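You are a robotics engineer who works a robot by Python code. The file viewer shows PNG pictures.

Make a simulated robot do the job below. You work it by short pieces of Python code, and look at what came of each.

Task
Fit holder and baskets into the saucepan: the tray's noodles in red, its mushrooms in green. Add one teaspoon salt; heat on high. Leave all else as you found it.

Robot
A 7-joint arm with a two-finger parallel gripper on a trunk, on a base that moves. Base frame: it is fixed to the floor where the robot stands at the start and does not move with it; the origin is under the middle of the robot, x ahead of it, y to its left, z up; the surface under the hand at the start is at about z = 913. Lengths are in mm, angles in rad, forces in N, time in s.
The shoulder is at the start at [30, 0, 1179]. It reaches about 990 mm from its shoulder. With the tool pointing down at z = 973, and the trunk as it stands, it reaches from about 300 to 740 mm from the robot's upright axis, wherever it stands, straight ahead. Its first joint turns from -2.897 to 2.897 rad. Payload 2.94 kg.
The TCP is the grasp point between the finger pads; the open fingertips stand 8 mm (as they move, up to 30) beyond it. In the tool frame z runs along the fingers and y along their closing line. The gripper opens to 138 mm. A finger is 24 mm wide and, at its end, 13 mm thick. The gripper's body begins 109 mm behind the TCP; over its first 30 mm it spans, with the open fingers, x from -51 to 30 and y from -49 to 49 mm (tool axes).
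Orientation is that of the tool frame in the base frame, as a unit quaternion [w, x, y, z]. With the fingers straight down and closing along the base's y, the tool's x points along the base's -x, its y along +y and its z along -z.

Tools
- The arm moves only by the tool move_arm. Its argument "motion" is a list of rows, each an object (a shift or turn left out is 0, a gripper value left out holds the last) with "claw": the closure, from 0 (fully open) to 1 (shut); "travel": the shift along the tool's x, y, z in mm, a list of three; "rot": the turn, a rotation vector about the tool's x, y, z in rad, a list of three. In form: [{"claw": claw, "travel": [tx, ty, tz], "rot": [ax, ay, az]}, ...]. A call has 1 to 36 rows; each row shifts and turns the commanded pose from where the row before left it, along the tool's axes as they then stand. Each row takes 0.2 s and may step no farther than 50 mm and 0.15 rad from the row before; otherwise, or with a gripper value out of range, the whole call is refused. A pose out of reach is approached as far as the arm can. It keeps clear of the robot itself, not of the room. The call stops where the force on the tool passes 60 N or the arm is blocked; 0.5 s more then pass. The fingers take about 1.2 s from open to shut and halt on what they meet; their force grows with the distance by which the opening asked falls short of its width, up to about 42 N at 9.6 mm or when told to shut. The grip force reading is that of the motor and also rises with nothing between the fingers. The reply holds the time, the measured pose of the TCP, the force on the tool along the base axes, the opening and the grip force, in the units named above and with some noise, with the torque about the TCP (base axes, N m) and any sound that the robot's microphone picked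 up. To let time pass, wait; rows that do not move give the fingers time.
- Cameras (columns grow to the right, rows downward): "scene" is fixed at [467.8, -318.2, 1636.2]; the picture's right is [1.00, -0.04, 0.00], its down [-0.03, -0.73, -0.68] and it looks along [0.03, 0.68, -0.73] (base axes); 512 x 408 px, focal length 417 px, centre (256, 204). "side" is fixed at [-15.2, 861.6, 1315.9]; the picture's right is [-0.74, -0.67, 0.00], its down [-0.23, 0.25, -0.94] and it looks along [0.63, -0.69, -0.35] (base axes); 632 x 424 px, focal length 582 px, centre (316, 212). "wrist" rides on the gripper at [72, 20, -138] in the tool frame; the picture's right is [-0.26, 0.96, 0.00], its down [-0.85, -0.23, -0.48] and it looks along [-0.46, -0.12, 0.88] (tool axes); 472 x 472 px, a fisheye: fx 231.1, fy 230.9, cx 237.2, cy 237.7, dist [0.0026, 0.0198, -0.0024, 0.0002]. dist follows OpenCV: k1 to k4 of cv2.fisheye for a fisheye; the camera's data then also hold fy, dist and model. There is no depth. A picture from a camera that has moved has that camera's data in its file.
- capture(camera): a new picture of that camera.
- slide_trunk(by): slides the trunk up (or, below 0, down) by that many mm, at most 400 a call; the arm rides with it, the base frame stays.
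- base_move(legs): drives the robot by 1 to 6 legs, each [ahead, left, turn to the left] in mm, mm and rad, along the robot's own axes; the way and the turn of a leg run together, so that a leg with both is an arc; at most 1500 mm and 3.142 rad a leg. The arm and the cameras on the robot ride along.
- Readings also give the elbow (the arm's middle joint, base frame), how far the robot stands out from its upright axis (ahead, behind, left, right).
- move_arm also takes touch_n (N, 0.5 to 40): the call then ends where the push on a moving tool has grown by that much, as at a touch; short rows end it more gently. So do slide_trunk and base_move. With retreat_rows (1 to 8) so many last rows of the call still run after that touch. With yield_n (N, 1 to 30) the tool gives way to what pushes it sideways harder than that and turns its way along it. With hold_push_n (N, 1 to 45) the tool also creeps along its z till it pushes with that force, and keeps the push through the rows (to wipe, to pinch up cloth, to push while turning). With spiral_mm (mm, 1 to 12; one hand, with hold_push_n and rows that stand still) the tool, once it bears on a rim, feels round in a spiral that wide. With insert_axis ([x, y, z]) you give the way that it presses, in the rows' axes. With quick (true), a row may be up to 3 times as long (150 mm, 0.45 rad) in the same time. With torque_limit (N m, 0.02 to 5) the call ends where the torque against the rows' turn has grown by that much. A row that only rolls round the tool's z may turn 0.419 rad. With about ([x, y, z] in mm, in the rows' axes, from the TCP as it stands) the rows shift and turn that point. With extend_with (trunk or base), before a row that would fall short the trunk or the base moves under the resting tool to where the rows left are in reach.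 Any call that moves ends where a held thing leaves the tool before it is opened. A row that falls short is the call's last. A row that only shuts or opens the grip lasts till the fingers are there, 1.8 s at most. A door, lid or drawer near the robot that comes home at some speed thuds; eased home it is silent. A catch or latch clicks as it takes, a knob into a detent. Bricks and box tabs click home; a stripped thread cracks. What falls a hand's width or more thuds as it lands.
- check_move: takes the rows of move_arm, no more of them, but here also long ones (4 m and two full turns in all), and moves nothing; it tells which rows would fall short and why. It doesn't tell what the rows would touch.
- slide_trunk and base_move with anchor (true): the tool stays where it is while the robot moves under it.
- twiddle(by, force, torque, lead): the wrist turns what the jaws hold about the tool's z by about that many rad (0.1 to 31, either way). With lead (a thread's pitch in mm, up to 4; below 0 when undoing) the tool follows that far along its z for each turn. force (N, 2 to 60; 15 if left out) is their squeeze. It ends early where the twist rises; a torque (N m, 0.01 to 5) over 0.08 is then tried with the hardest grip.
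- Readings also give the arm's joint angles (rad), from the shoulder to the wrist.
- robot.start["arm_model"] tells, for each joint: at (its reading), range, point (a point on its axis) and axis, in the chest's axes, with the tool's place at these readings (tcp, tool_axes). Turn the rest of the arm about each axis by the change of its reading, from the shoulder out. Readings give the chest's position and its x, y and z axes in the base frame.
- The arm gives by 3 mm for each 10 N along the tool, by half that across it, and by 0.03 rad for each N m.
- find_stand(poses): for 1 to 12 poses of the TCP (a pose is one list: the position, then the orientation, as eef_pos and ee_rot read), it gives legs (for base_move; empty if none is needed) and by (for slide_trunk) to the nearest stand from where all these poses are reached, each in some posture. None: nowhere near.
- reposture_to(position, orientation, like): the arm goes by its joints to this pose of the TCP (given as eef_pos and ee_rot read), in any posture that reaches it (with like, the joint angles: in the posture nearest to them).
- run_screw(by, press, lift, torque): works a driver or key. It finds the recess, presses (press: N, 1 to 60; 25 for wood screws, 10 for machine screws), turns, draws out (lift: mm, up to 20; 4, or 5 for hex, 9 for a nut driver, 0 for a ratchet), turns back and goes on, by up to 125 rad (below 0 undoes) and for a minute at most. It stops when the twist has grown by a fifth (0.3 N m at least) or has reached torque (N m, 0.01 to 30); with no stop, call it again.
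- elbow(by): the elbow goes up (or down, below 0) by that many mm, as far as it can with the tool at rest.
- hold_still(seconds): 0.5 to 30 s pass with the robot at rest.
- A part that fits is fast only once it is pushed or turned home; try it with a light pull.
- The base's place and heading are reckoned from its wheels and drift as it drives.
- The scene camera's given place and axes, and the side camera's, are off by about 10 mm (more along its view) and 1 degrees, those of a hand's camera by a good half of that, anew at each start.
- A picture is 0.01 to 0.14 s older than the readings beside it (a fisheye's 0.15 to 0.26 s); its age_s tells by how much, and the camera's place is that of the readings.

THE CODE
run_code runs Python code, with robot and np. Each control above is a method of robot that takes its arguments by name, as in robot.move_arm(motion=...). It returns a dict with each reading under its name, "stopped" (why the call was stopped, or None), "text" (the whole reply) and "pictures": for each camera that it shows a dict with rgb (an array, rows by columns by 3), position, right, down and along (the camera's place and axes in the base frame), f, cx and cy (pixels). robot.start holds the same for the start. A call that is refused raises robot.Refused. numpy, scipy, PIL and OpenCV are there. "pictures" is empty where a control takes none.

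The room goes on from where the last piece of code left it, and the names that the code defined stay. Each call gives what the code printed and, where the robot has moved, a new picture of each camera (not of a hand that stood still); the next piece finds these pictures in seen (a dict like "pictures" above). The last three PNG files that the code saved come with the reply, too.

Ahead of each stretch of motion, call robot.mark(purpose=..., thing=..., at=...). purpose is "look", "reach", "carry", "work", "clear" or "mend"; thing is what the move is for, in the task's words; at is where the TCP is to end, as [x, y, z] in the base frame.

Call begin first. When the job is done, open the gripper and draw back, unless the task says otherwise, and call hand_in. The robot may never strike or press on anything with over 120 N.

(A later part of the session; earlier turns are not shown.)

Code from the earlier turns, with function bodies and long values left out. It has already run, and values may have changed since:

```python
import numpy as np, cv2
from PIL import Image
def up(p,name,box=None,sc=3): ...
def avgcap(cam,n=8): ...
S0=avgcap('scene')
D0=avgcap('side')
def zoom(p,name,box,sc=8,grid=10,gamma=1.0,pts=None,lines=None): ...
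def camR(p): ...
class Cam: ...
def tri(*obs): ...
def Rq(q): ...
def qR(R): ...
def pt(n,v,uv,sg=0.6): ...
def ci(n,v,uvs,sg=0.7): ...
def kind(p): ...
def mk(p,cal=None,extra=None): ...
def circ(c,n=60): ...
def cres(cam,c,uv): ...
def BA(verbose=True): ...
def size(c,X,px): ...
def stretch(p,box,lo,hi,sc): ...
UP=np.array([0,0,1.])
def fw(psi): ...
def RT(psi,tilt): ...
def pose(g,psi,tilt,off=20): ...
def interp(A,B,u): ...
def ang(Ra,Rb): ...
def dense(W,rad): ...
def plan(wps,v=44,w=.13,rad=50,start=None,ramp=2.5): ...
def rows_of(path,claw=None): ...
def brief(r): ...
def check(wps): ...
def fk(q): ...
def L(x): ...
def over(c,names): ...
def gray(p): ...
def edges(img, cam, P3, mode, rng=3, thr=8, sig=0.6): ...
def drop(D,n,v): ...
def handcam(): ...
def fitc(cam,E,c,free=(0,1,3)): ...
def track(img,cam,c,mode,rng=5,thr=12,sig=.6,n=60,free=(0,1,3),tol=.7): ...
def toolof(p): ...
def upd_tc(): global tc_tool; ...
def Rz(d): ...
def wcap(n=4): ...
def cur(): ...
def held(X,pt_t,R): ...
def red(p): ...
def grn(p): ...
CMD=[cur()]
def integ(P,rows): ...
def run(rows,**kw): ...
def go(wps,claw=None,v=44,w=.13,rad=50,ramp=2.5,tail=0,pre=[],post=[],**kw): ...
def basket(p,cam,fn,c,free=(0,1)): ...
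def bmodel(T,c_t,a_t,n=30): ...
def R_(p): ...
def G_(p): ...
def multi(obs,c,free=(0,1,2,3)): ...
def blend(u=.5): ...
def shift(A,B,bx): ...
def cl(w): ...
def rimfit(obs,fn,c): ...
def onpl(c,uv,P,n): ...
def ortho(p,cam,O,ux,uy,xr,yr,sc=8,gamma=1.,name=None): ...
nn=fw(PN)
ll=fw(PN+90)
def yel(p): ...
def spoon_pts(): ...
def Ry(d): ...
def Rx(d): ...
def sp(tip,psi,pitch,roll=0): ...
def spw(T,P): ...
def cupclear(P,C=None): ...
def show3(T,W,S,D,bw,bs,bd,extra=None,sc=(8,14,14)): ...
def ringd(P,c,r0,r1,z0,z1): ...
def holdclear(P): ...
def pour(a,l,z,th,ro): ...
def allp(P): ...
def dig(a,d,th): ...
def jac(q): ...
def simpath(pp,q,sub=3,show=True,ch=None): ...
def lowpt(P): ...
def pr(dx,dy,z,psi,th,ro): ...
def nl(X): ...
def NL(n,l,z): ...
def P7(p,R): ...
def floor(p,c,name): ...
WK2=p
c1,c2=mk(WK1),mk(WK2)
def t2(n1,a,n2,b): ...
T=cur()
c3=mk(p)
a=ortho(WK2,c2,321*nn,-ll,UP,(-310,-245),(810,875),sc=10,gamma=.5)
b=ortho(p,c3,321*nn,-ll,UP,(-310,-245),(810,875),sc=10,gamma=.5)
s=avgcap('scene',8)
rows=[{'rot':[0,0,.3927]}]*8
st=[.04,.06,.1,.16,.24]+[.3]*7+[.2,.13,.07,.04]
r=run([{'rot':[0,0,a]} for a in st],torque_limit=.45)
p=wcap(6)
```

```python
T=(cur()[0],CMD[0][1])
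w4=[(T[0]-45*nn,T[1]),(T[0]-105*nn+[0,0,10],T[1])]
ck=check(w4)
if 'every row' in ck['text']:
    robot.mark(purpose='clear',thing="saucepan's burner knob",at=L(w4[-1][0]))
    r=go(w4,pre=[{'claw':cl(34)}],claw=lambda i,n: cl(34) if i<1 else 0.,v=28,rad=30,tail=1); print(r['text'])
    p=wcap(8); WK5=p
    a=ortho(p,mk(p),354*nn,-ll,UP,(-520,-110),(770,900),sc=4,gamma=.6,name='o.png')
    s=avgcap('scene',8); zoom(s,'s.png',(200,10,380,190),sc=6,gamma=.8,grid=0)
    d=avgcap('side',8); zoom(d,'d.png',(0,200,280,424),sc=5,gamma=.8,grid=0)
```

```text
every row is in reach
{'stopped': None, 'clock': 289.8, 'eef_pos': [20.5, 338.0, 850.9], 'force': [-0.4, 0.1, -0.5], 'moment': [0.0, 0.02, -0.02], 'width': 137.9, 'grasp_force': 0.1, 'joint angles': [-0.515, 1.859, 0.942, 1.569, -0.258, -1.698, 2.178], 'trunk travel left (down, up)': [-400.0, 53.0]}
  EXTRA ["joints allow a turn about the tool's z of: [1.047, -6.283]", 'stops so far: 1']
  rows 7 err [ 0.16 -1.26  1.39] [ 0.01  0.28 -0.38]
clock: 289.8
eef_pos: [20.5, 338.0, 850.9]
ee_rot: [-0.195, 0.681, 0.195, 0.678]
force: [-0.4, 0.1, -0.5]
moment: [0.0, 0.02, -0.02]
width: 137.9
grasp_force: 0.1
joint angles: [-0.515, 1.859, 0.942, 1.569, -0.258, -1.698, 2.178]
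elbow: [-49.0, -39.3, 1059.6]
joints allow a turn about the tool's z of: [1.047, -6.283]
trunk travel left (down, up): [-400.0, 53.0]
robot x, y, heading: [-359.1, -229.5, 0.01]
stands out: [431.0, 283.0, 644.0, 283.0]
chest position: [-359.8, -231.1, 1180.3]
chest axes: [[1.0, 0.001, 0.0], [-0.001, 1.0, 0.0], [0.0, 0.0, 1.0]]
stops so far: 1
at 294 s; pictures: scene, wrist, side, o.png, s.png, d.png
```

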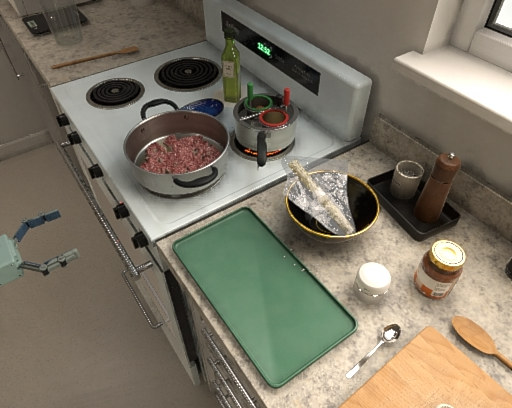

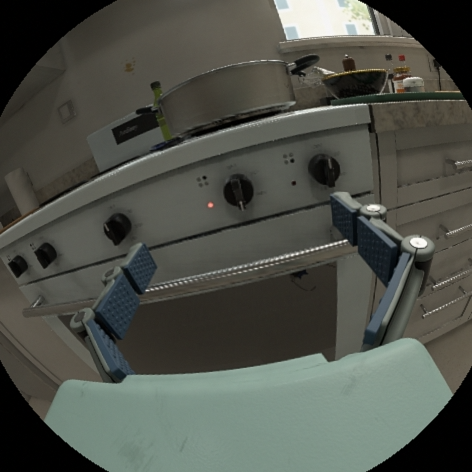

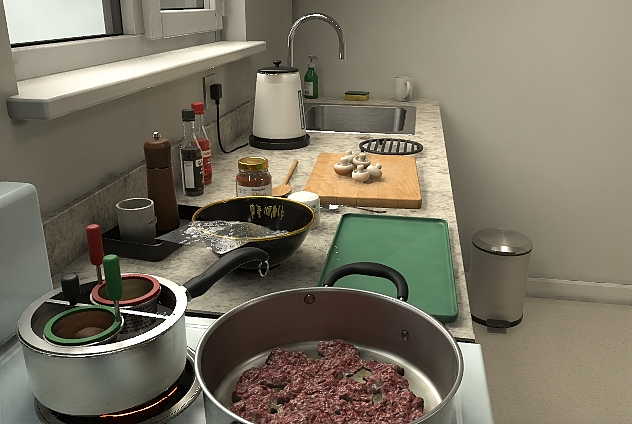

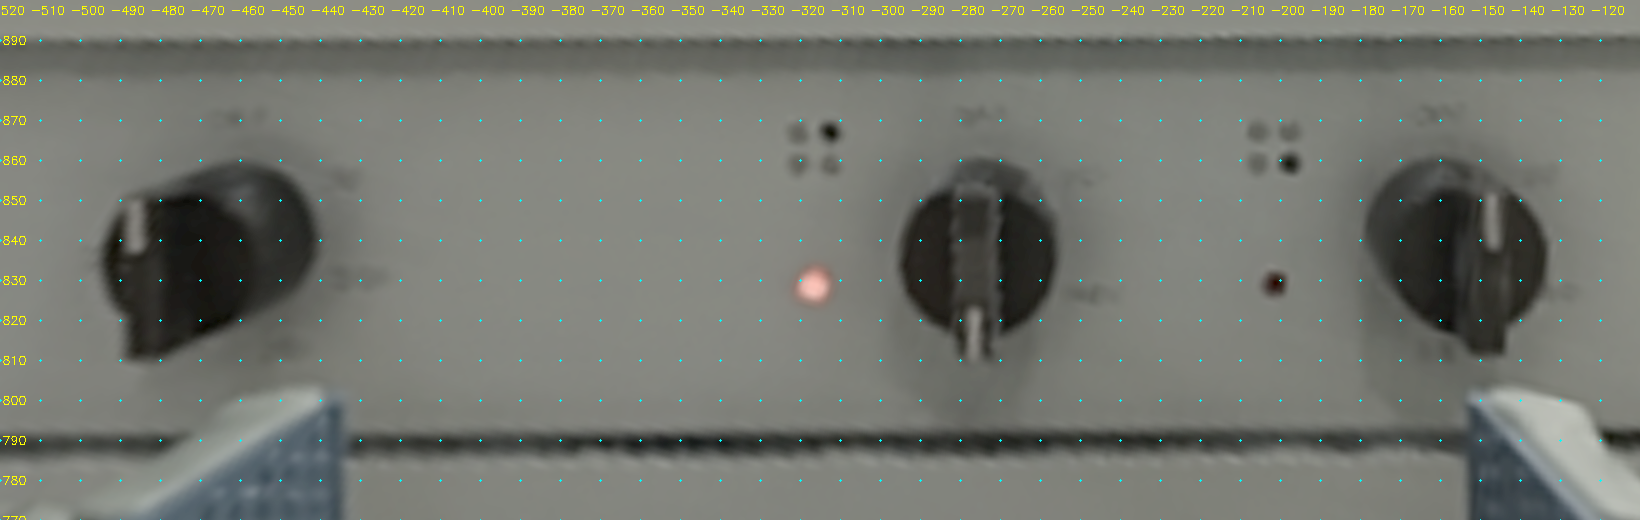

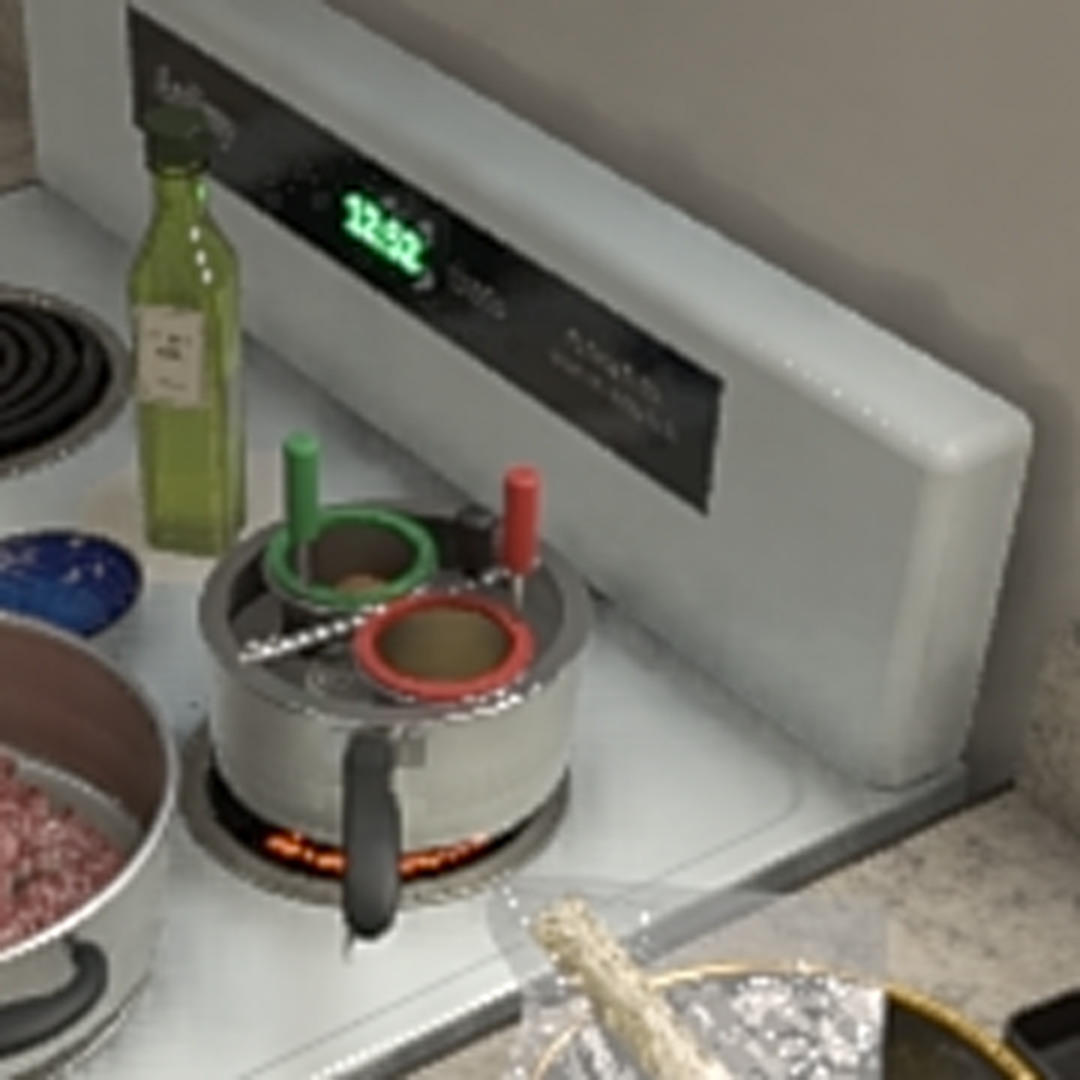

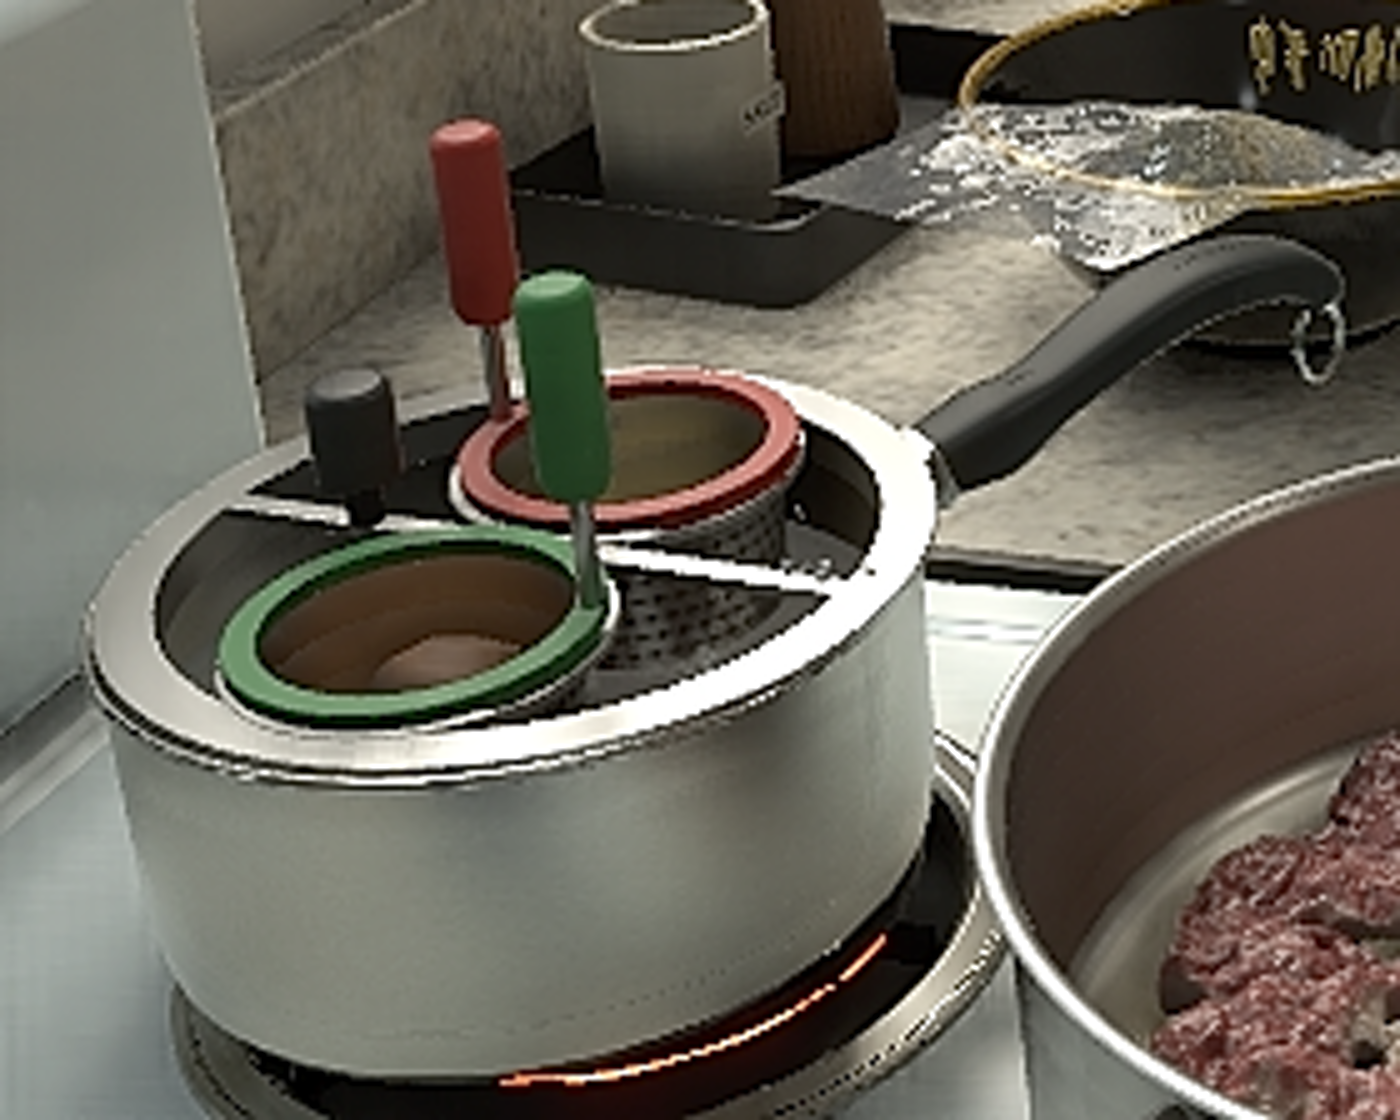

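```python
s=avgcap('scene',4); d=avgcap('side',4)
up=lambda a:cv2.resize(a,None,fx=1.8,fy=1.8,interpolation=cv2.INTER_CUBIC)
Image.fromarray(np.hstack([up(S0['rgb']),up(s['rgb'])])).save('s.png')
g=lambda a:cv2.cvtColor(a,cv2.COLOR_RGB2GRAY)
Image.fromarray(up(np.dstack([g(S0['rgb']),g(s['rgb']),g(s['rgb'])]))).save('s2.png')
Image.fromarray(up(np.dstack([g(D0['rgb']),g(d['rgb']),g(d['rgb'])]))).save('d.png')
```

```text
at 298 s; pictures: s.png, s2.png, d.png
```

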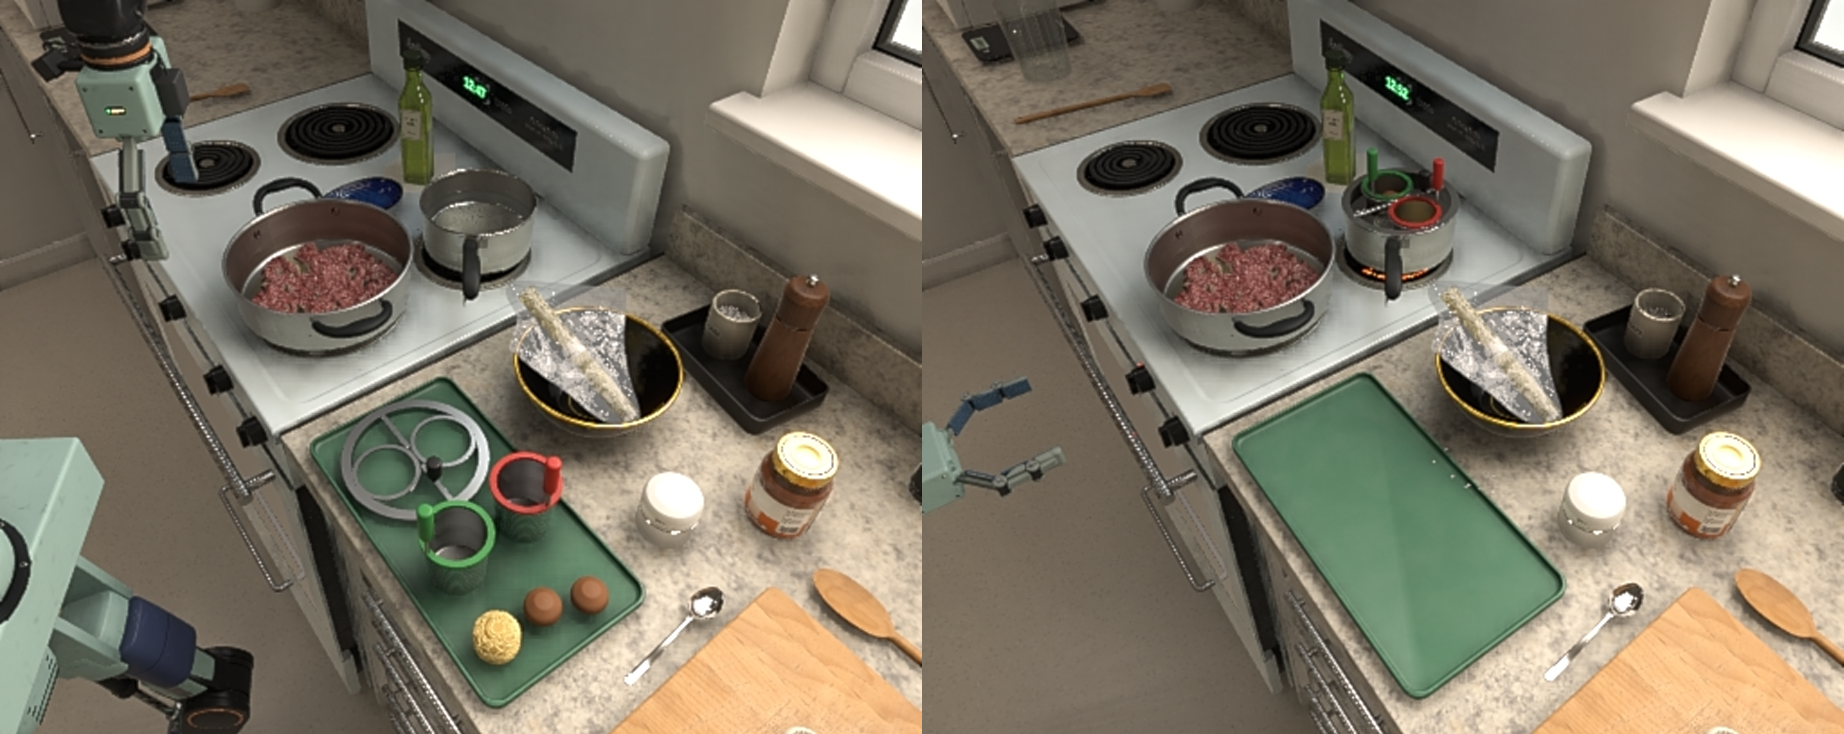

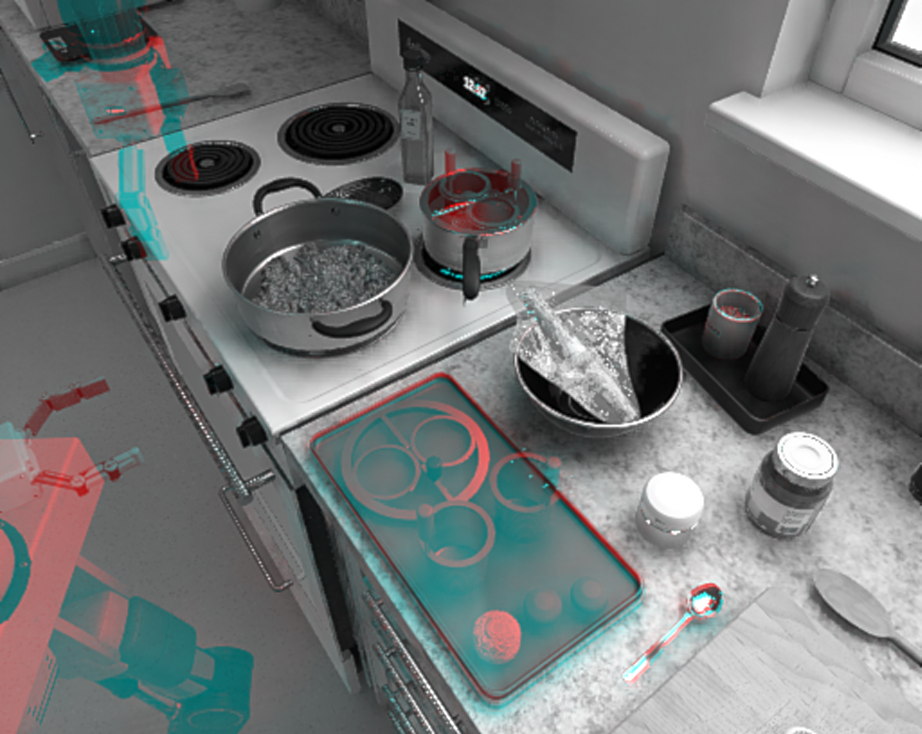

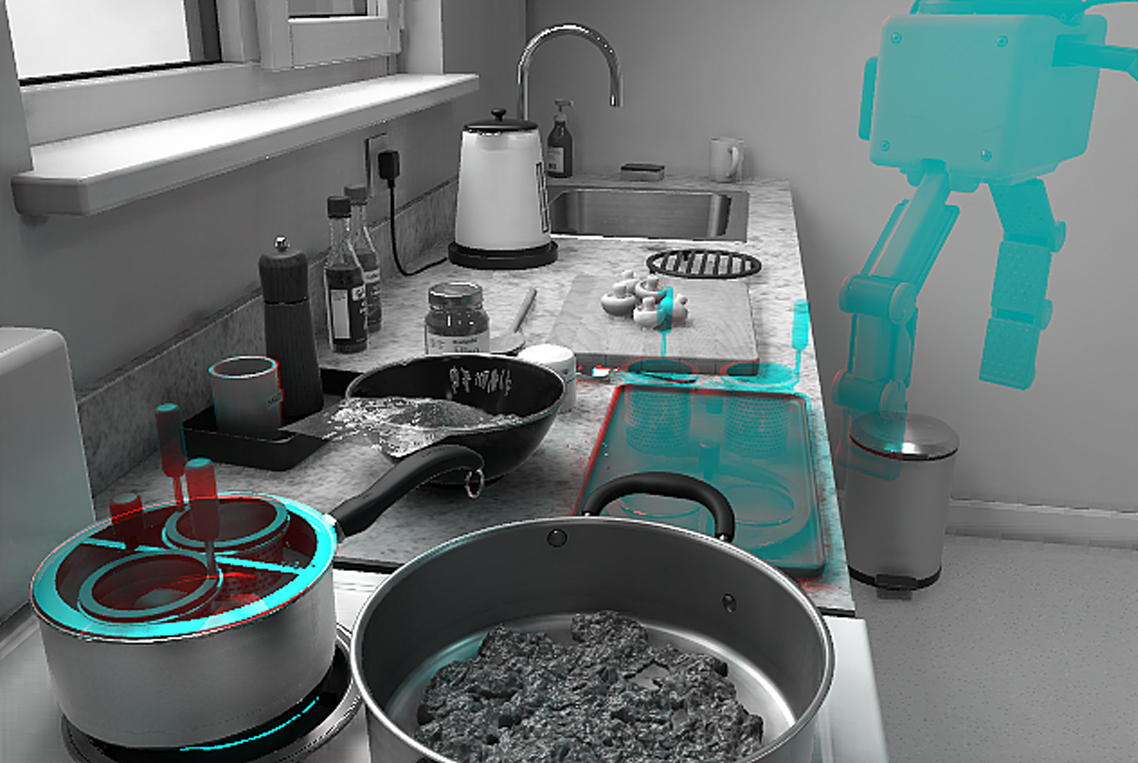

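Request:
hand_in()

```text
Handed in.
```

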